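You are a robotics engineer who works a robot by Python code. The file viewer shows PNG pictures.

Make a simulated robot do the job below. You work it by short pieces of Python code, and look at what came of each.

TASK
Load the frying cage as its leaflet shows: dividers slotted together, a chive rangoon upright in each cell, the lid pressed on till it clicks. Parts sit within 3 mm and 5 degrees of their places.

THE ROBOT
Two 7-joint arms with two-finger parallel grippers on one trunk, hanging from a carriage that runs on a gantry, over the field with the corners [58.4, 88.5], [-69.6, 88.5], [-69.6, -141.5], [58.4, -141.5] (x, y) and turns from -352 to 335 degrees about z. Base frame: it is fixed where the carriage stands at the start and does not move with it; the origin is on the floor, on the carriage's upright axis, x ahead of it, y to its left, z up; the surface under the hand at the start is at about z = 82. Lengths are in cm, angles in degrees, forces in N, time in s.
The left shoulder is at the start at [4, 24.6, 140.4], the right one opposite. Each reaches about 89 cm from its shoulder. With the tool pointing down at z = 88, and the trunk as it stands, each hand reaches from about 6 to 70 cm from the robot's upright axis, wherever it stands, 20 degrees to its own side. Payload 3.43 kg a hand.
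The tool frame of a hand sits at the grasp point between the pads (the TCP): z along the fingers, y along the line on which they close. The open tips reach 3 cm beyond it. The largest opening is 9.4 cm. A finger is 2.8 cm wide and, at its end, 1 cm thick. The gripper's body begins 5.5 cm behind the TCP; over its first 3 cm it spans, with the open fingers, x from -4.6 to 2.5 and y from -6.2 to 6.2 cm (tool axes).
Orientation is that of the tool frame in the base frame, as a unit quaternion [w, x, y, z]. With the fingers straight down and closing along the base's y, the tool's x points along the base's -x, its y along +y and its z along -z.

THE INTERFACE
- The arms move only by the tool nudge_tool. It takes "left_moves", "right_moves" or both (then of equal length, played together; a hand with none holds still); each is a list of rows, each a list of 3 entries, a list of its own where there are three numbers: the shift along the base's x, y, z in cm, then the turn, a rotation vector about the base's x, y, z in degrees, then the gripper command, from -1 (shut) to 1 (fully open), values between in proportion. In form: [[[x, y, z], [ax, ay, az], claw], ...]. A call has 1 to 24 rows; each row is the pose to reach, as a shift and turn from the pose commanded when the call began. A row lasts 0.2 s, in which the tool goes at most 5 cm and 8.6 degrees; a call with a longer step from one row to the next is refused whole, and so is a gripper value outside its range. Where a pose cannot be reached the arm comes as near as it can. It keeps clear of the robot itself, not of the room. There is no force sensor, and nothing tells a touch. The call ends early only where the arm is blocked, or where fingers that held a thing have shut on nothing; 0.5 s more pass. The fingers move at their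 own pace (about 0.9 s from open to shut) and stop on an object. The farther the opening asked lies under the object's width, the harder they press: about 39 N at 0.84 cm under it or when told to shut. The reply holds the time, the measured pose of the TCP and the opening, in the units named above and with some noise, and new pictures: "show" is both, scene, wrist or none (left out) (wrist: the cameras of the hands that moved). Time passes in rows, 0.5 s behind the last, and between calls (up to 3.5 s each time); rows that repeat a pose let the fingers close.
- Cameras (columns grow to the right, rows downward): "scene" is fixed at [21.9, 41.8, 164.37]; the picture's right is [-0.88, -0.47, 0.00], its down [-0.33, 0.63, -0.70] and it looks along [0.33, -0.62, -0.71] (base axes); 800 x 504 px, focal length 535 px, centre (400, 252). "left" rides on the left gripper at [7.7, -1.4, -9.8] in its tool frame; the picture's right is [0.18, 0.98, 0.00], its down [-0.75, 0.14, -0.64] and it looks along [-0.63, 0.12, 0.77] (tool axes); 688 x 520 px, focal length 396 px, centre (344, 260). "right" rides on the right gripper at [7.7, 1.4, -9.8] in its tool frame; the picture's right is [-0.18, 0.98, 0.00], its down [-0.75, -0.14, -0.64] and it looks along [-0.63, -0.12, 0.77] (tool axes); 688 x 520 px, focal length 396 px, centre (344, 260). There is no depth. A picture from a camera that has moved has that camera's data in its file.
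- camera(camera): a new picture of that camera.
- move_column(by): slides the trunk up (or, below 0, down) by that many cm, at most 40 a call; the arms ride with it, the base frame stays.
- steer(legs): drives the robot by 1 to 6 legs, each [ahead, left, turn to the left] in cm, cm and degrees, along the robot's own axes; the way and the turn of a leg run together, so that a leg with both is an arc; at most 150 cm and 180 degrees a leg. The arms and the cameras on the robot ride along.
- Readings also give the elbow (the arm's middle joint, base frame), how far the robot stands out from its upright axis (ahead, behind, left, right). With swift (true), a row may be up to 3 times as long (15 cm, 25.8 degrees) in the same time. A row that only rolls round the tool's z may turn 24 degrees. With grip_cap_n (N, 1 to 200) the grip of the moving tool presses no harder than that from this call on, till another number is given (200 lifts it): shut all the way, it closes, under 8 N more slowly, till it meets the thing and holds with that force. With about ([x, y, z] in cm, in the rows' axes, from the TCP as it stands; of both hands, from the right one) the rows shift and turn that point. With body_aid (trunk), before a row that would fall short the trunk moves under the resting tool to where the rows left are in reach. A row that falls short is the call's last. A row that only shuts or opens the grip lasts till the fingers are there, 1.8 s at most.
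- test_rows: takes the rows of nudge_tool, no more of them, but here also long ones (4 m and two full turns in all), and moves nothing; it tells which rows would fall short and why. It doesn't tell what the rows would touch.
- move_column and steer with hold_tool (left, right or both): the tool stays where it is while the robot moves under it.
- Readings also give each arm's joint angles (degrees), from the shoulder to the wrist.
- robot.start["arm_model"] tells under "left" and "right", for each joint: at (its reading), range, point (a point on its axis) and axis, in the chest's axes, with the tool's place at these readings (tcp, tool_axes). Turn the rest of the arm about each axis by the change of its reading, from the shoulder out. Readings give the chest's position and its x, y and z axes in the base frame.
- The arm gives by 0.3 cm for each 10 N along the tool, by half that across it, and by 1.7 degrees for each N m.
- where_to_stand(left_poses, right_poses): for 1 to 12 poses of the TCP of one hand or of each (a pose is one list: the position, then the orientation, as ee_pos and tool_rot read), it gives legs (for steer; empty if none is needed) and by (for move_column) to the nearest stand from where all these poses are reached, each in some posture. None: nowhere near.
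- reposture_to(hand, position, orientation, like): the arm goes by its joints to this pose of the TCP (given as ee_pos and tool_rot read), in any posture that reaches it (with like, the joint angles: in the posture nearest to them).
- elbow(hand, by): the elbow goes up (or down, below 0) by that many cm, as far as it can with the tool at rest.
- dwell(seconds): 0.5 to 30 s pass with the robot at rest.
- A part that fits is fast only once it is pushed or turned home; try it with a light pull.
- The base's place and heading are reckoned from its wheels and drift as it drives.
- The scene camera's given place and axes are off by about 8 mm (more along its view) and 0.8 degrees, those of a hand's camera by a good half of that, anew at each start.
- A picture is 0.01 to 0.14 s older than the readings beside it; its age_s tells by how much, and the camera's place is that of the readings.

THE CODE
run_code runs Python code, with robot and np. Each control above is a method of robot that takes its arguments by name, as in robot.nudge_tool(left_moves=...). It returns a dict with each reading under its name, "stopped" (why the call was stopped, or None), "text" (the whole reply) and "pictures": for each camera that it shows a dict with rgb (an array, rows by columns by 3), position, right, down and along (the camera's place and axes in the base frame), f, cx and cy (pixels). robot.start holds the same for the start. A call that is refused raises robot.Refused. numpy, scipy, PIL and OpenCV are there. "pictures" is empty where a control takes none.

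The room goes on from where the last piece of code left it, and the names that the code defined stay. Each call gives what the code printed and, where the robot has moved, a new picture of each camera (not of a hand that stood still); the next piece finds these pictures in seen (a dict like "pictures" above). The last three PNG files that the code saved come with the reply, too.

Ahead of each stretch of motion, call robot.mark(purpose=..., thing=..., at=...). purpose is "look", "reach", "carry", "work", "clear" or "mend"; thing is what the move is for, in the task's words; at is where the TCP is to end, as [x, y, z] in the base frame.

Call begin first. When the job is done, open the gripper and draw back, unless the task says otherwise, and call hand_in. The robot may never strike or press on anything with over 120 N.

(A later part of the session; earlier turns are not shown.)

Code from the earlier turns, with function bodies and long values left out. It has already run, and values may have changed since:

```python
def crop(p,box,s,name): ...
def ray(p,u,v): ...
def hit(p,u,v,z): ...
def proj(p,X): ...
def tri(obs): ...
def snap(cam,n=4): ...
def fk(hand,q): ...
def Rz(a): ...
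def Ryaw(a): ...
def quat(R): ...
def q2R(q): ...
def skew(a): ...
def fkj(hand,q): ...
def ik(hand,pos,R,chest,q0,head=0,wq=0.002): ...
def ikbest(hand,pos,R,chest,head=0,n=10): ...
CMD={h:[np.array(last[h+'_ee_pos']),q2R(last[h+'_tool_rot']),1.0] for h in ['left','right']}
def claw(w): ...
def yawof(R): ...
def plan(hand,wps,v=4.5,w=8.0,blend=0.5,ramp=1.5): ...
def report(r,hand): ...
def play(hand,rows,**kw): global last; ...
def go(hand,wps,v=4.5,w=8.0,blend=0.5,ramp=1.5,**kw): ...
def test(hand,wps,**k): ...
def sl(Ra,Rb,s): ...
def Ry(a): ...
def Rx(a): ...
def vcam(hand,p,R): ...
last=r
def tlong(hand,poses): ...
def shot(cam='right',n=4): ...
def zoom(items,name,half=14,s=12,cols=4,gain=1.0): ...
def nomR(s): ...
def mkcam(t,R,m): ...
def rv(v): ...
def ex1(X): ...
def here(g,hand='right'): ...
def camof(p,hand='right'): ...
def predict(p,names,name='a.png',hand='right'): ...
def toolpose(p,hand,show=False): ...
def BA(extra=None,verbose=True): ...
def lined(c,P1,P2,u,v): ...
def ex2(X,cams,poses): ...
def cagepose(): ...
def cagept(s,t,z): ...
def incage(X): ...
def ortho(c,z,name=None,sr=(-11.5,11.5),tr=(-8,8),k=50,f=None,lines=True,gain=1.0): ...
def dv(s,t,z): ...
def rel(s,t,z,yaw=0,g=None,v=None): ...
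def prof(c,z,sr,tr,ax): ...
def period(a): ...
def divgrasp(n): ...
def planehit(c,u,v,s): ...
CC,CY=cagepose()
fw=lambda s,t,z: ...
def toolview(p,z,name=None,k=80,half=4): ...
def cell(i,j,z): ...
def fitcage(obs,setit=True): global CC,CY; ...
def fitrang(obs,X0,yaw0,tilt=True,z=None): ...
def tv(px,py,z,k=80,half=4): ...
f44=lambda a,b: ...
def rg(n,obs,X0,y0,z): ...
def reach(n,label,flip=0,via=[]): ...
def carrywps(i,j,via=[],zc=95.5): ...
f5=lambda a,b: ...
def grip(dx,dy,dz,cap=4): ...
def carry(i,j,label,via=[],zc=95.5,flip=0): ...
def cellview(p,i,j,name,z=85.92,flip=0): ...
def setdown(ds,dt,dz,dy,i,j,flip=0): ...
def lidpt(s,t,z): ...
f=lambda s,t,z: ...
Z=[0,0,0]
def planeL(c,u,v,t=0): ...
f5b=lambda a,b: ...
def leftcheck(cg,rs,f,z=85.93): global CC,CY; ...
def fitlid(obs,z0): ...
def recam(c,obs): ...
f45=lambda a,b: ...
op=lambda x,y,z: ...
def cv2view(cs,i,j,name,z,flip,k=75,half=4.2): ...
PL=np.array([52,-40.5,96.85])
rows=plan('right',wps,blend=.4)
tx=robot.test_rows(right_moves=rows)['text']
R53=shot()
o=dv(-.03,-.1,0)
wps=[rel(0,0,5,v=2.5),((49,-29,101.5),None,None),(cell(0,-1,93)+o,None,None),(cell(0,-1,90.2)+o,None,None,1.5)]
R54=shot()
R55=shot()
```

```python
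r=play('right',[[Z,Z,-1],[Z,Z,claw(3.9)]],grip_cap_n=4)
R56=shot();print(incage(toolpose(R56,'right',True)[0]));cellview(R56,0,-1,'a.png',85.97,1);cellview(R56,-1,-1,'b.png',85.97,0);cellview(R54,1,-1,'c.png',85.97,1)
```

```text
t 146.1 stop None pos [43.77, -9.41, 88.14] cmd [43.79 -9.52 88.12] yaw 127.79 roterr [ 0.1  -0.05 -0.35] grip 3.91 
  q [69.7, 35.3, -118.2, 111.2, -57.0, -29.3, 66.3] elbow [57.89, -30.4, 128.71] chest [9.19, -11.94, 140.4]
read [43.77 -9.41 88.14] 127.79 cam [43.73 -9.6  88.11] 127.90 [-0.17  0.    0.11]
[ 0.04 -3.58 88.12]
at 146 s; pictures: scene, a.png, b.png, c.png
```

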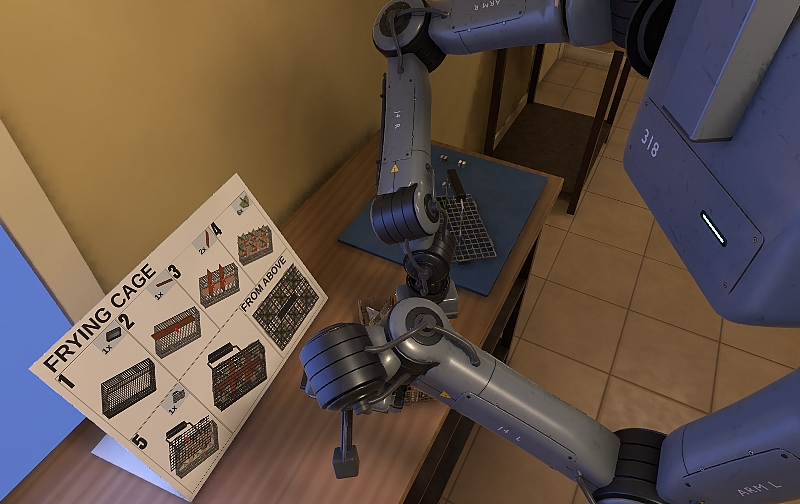

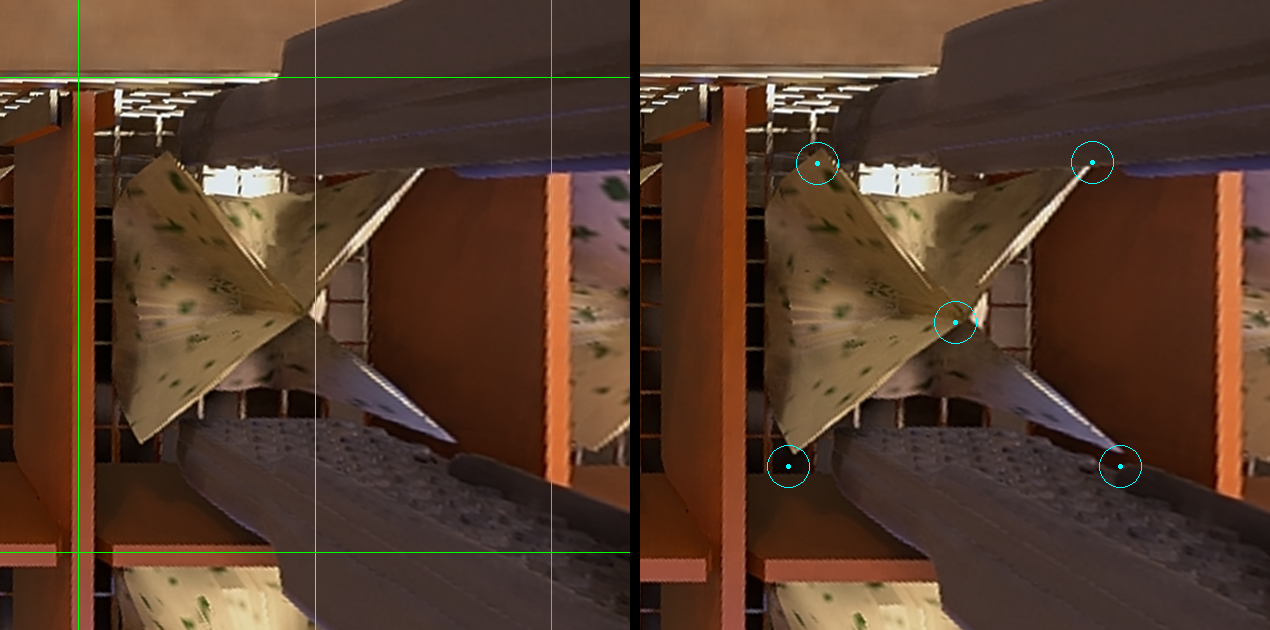

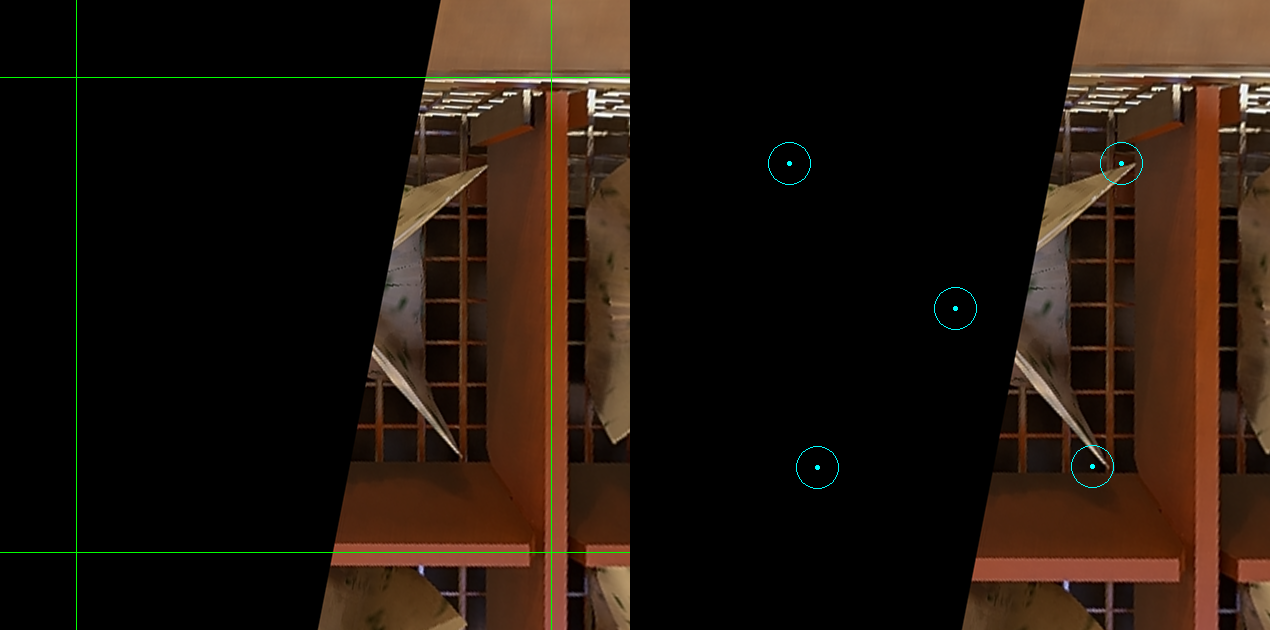

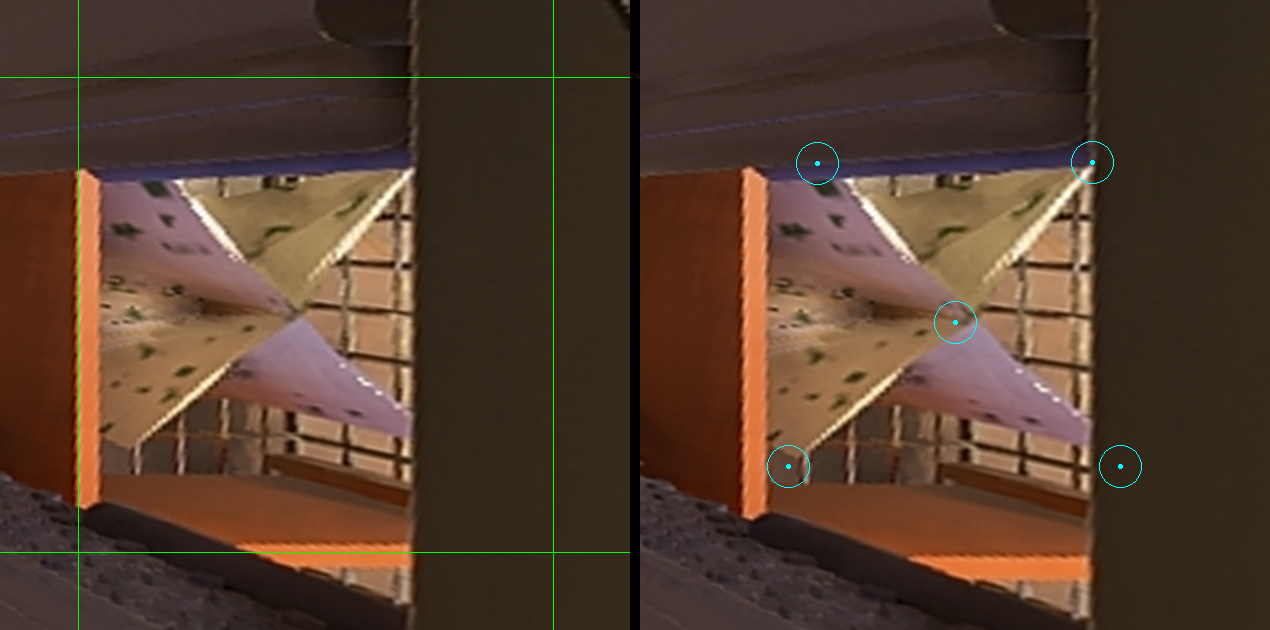

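```python
t53,R53r=toolpose(R53,'right');GL=t53+R53r@[0.1,0.08,0];GL[2]=97.3;GL[1]-=.08
robot.mark(purpose='reach',thing='lid',at=GL.tolist())
wps=[rel(0,0,4.5,v=2.5),((49,-29,102),None,claw(4.5)),(GL+[0,0,4.5],None,None),(GL,None,None,1.8)]
test('right',wps,blend=.45);r=go('right',wps,blend=.45,grip_cap_n=200)
R57=shot();toolpose(R57,'right',True);L26=shot('left');toolview(R57,0.9,'a.png',k=60,half=6);crop(L26,(130,60,400,290),5,'b.png')
```

```text
14 every row is in reach
t 149.2 stop None pos [52.0, -40.6, 97.12] cmd [ 51.97 -40.57  97.3 ] yaw 127.79 roterr [-0.    0.26 -0.35] grip 4.34 
  q [86.8, 102.9, -124.3, 124.3, -57.5, -19.2, 10.5] elbow [39.94, -61.64, 138.75] chest [9.19, -11.94, 140.39]
read [ 52.   -40.6   97.12] 127.79 cam [ 52.05 -40.58  97.07] 127.91 [-0.08  0.04  0.12]
at 149 s; pictures: scene, right, a.png, b.png
```

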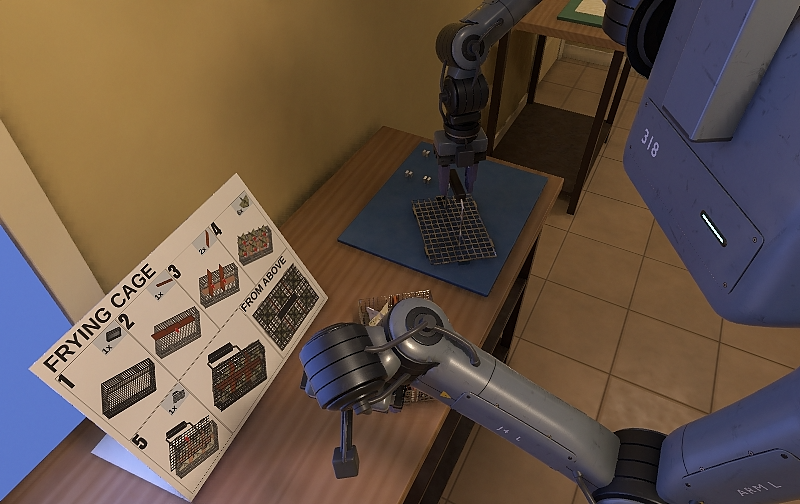

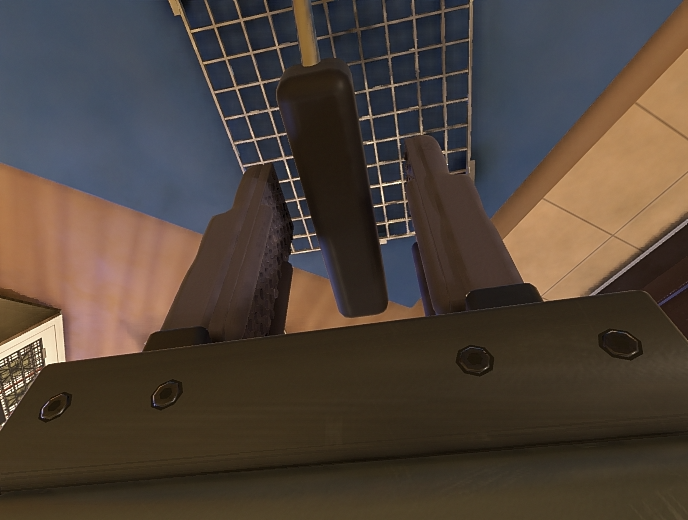

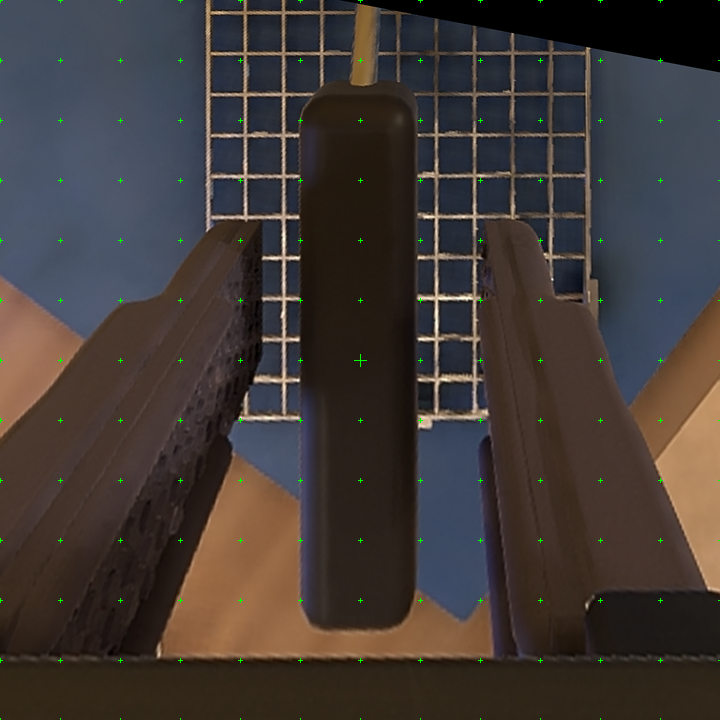

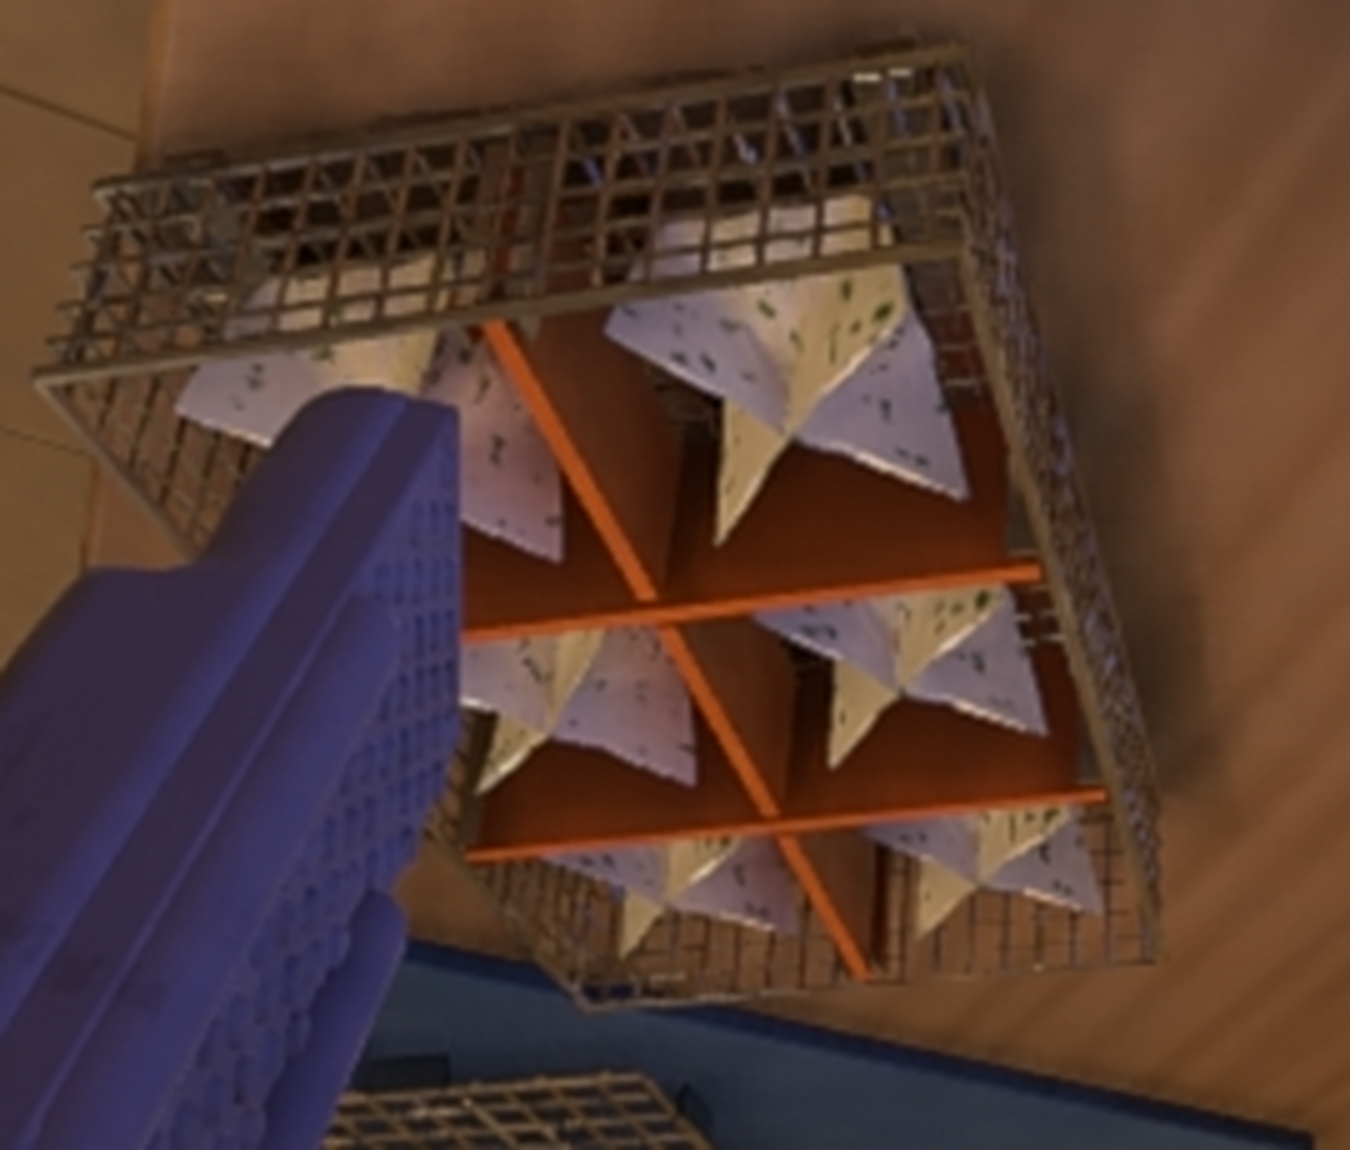

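```python
r=play('right',[[Z,Z,-1]]);R58=shot();tg_=toolpose(R58,'right',True)[0];DL=tg_[2]-83.96;print(DL)
assert 1.4<last['right_grip_width']<2.5
HL=cagept(-0.1,-0.03,88.5+DL);up=CMD['right'][0]+[0,0,6]
wps=[(up,None,None,2.2),(HL+[0,0,1.5],Ryaw(CY+.15),None,4),(HL,None,None,1.2)]
tx=robot.test_rows(right_moves=plan('right',wps,blend=.5))['text'];print(tx);assert 'every row' in tx
robot.mark(purpose='carry',thing='lid',at=cagept(0,0,100).tolist())
r=go('right',wps,blend=.5)
R59=shot();L27=shot('left');t,R=toolpose(R59,'right',True);print(incage(t));zl=t[2]-DL
crop(L27,(110,50,410,330),4.5,'a.png');ortho(camof(R59),86.5,'b.png');ortho(camof(R59),zl,'c.png')
```

```text
t 150.2 stop None pos [52.08, -40.52, 97.21] cmd [ 51.97 -40.57  97.3 ] yaw 127.79 roterr [-0.05  0.15 -0.35] grip 1.94 
  q [86.6, 102.9, -124.1, 124.4, -57.5, -19.3, 10.5] elbow [39.94, -61.64, 138.75] chest [9.19, -11.95, 140.39]
read [ 52.08 -40.52  97.21] 127.79 cam [ 51.97 -40.62  97.07] 127.89 [-0.01  0.04  0.09]
13.181672989962067
every row is in reach
t 153.5 stop None pos [46.46, -7.47, 101.62] cmd [ 46.62  -7.42 101.68] yaw 128.30 roterr [-0.   -0.    0.01] grip 1.94 
  q [89.9, 37.1, -115.2, 124.6, -68.8, -14.1, 79.4] elbow [59.89, -30.1, 139.02] chest [9.18, -11.85, 140.41]
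read [ 46.46  -7.47 101.62] 128.30 cam [ 46.36  -7.47 101.56] 128.36 [-0.06  0.03  0.06]
[ -0.    -0.23 101.59]
at 153 s; pictures: scene, right, a.png, b.png, c.png
```

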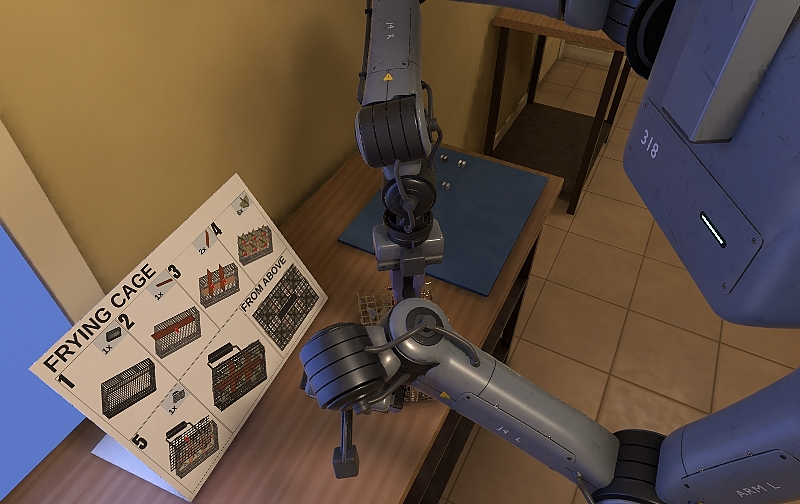

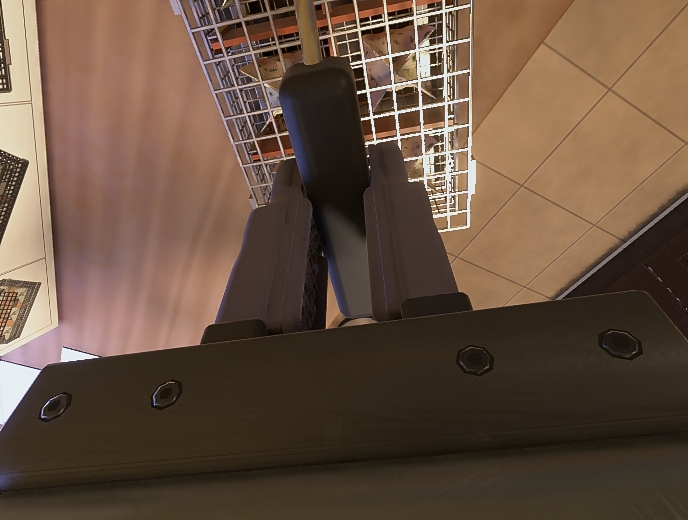

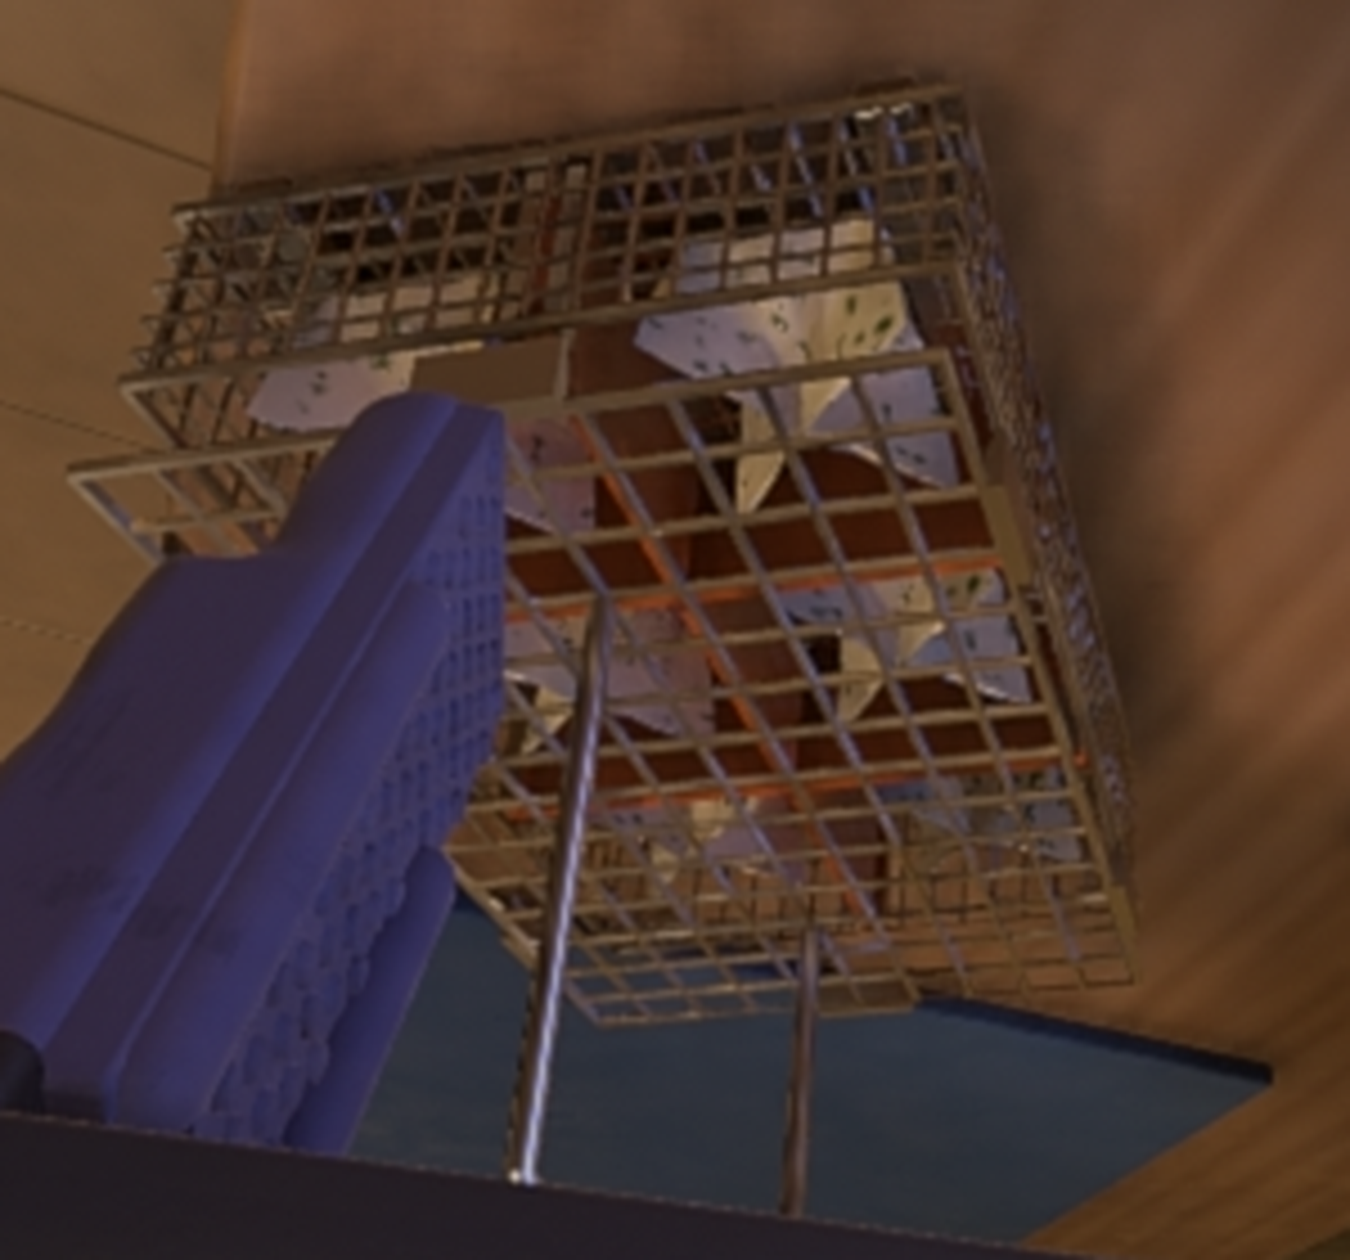

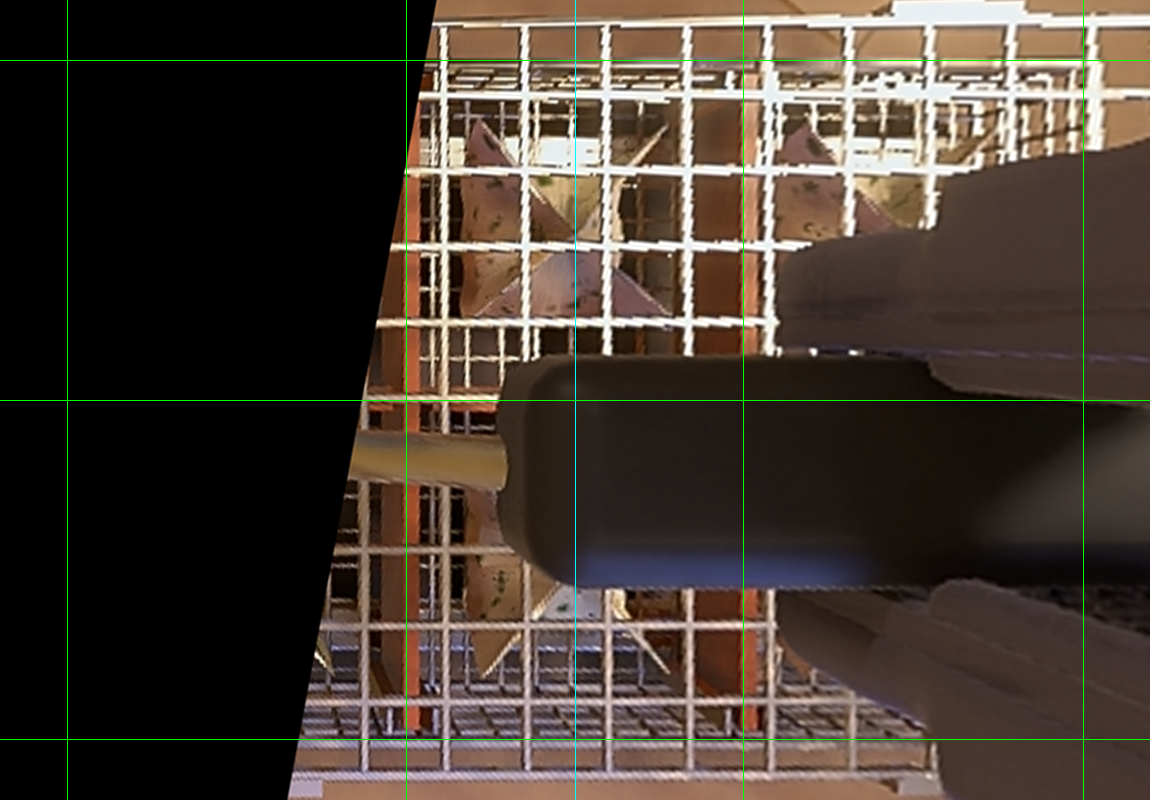

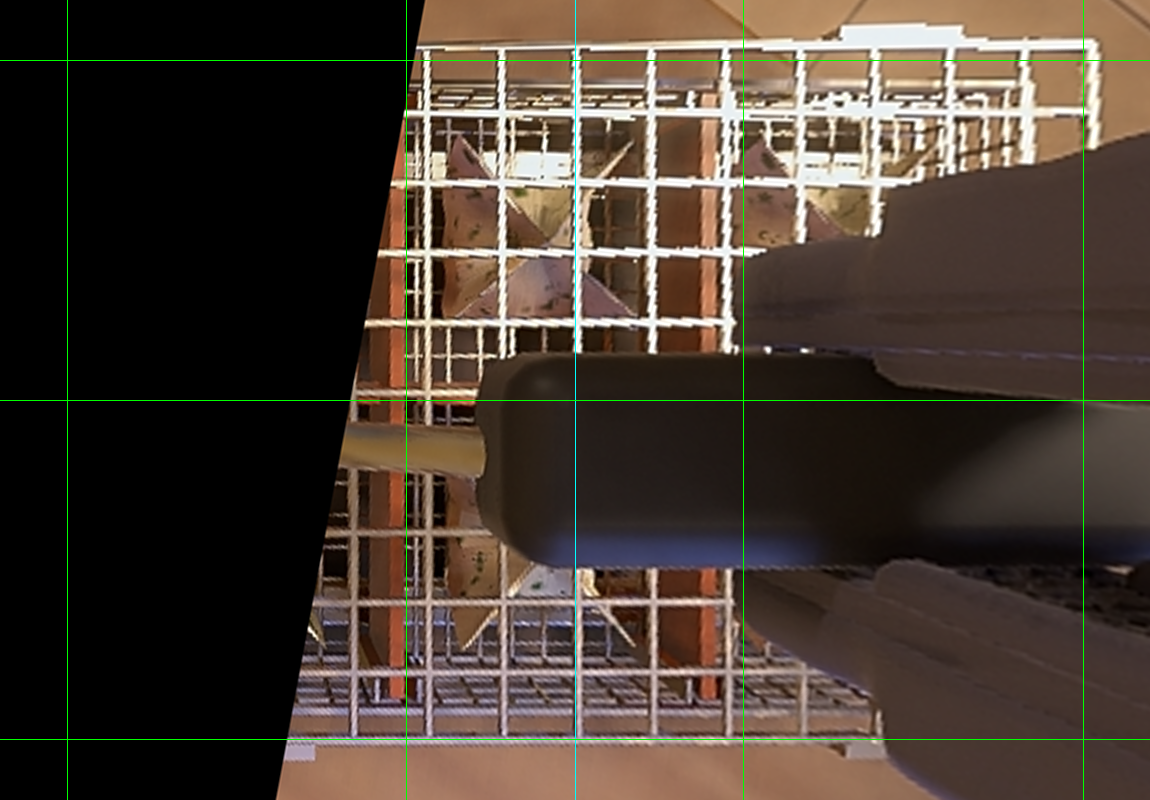

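```python
r=go('right',[rel(.05,.19,-.55,v=.4)])
R60=shot();L28=shot('left');t,R=toolpose(R60,'right',True);print(incage(t));zl=t[2]-DL
crop(L28,(110,50,410,330),4.5,'a.png');ortho(camof(R60),86.5,'b.png');ortho(camof(R60),zl,'c.png')
```

```text
t 154.2 stop None pos [46.84, -7.33, 101.03] cmd [ 46.74  -7.27 101.13] yaw 128.30 roterr [-0.05 -0.1   0.01] grip 1.94 
  q [89.2, 36.9, -115.4, 123.4, -68.3, -14.4, 78.3] elbow [59.95, -30.13, 138.75] chest [9.19, -11.85, 140.41]
read [ 46.84  -7.33 101.03] 128.30 cam [ 46.78  -7.29 101.25] 128.28 [-0.04  0.06 -0.03]
[ -0.13   0.19 101.14]
at 154 s; pictures: scene, right, a.png, b.png, c.png
```

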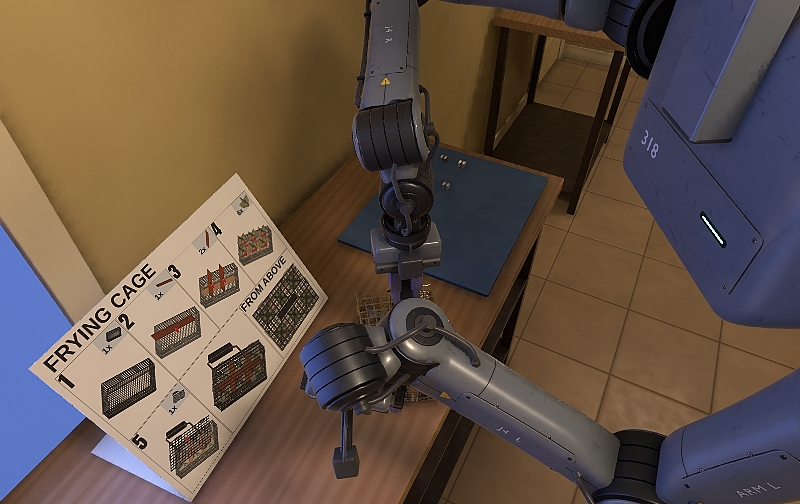

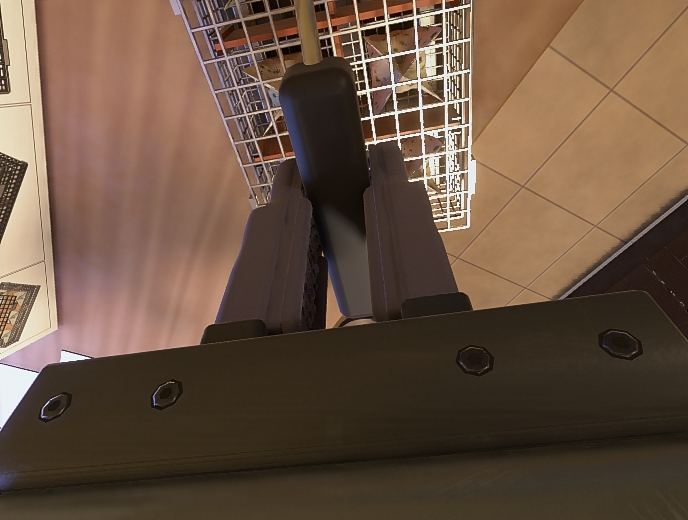

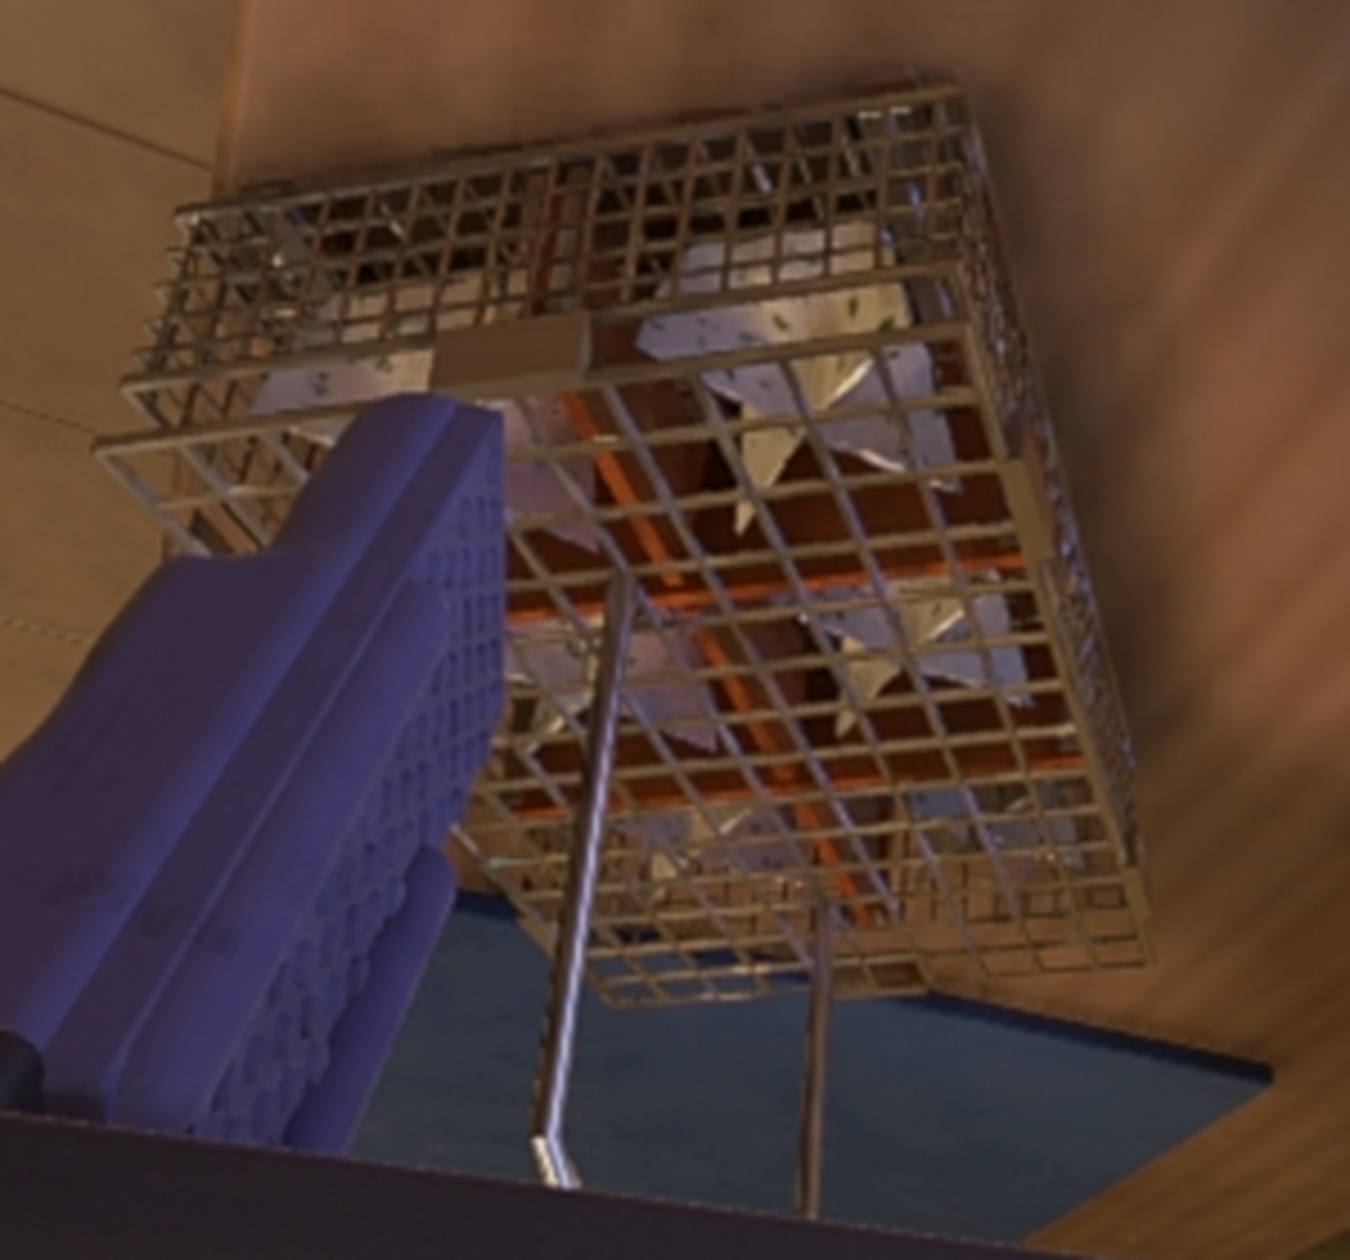

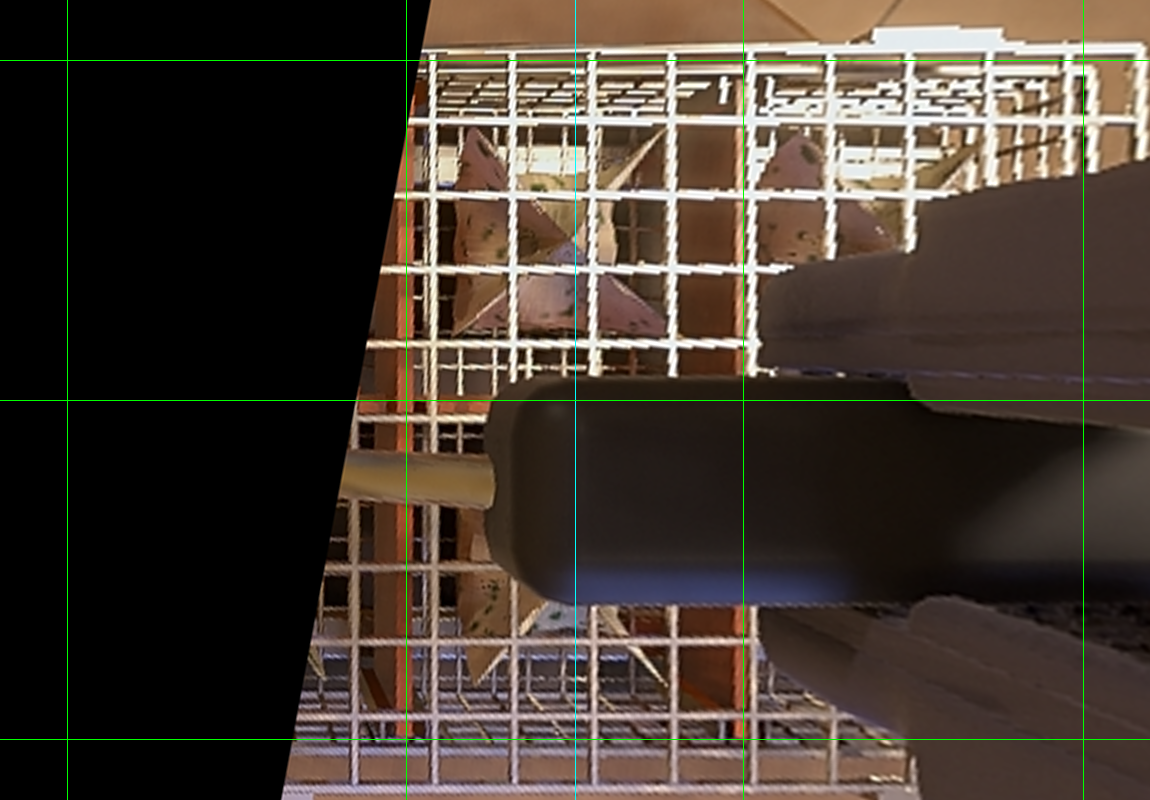

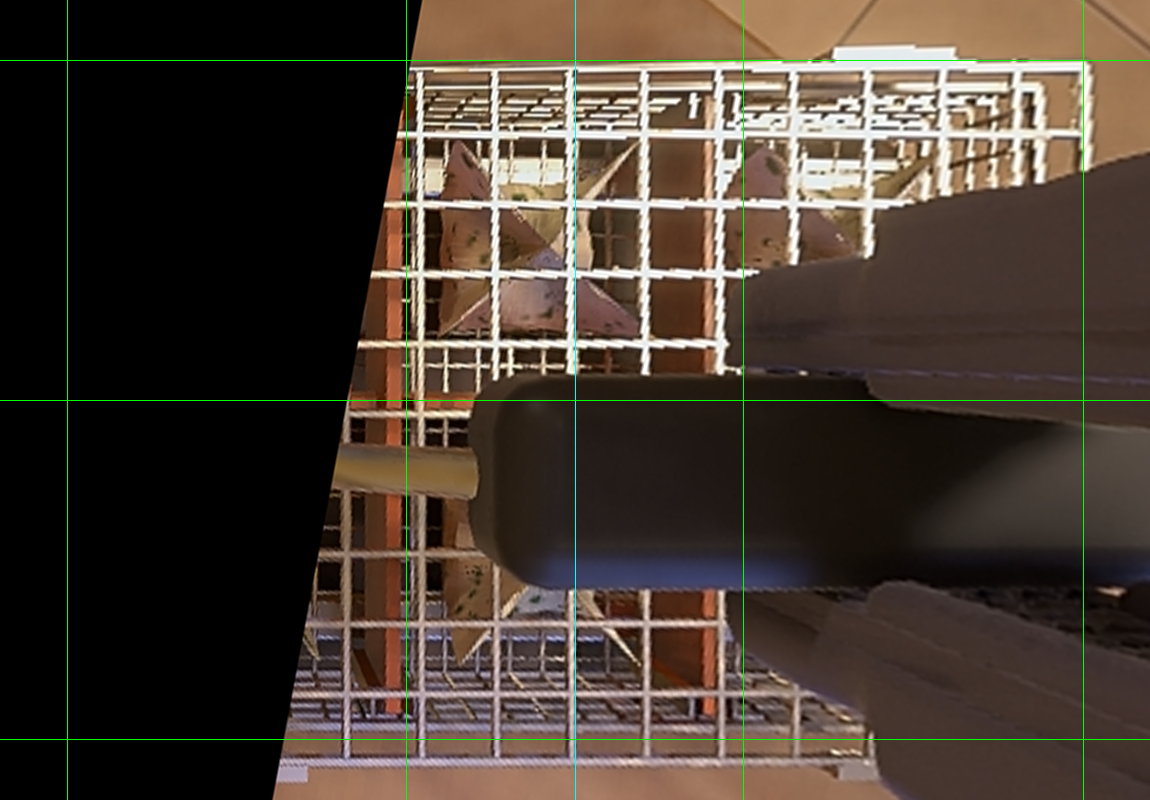

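```python
print(CMD)
R61=shot(); L29=shot('left')
crop(L29,(110,50,410,330),4.5,'a.png')
```

```text
{'left': [array([ 43.33,  12.54, 101.38]), array([[-0.25,  0.95,  0.19],
       [ 0.89,  0.31, -0.34],
       [-0.38,  0.08, -0.92]]), 1.0], 'right': [array([ 46.74,  -7.27, 101.13]), array([[ 0.62, -0.78, -0.  ],
       [-0.78, -0.62,  0.  ],
       [-0.  ,  0.  , -1.  ]]), -1.0]}
at 154 s; pictures: a.png
```

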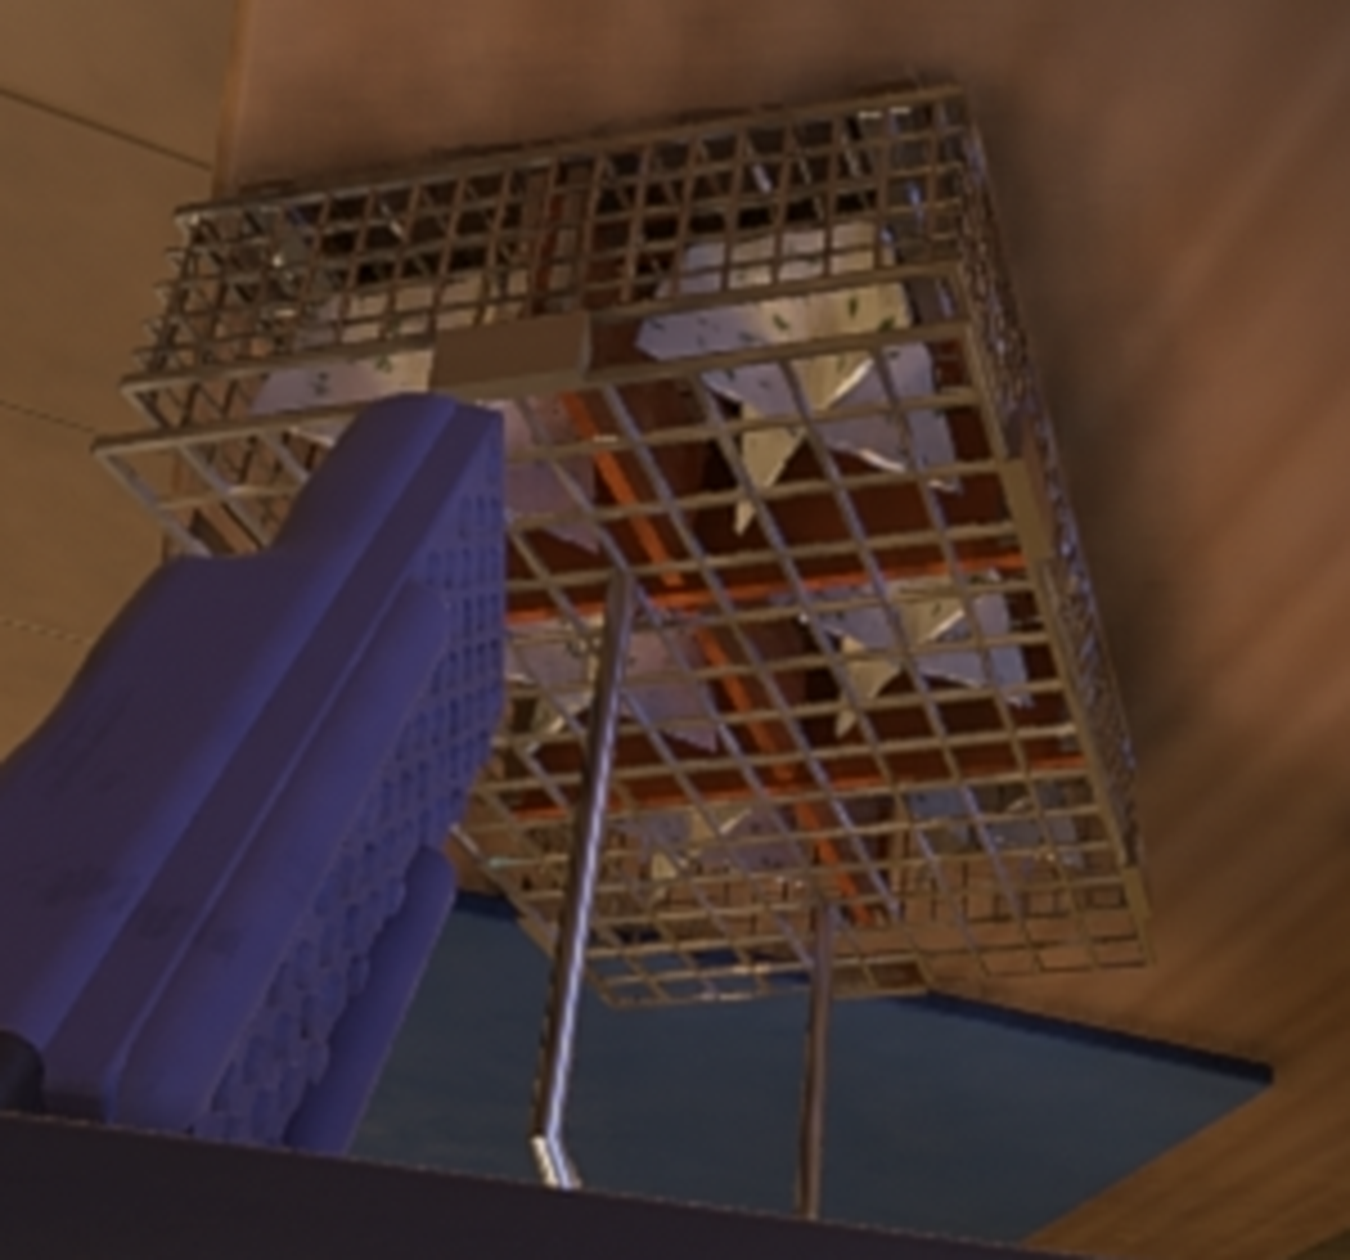

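```python
w=rel(0,-0.04,-1.15,v=0.5)
robot.mark(purpose='carry',thing='lid',at=[float(x) for x in w[0]])
go('right',[w])
R62=shot(); L30=shot('left')
crop(L30,(110,50,410,330),4.5,'a.png')
crop(R62,(0,0,688,520),2,'b.png')
print(toolpose(R62,'right',True))
```

```text
t 155.2 stop None pos [46.75, -7.24, 100.13] cmd [46.71 -7.29 99.98] yaw 128.05 roterr [-0.16  0.46 -0.25] grip 1.94 
  q [88.1, 36.7, -115.7, 122.2, -67.5, -14.9, 77.5] elbow [59.63, -30.17, 138.2] chest [9.17, -11.86, 140.43]
read [ 46.75  -7.24 100.13] 128.05 cam [ 46.71  -7.32 100.2 ] 128.21 [ 0.   -0.11  0.16]
(array([ 46.73,  -7.28, 100.17]), array([[ 0.62, -0.79, -0.01],
       [-0.79, -0.62, -0.  ],
       [-0.  ,  0.01, -1.  ]]))
at 155 s; pictures: scene, right, a.png, b.png
```

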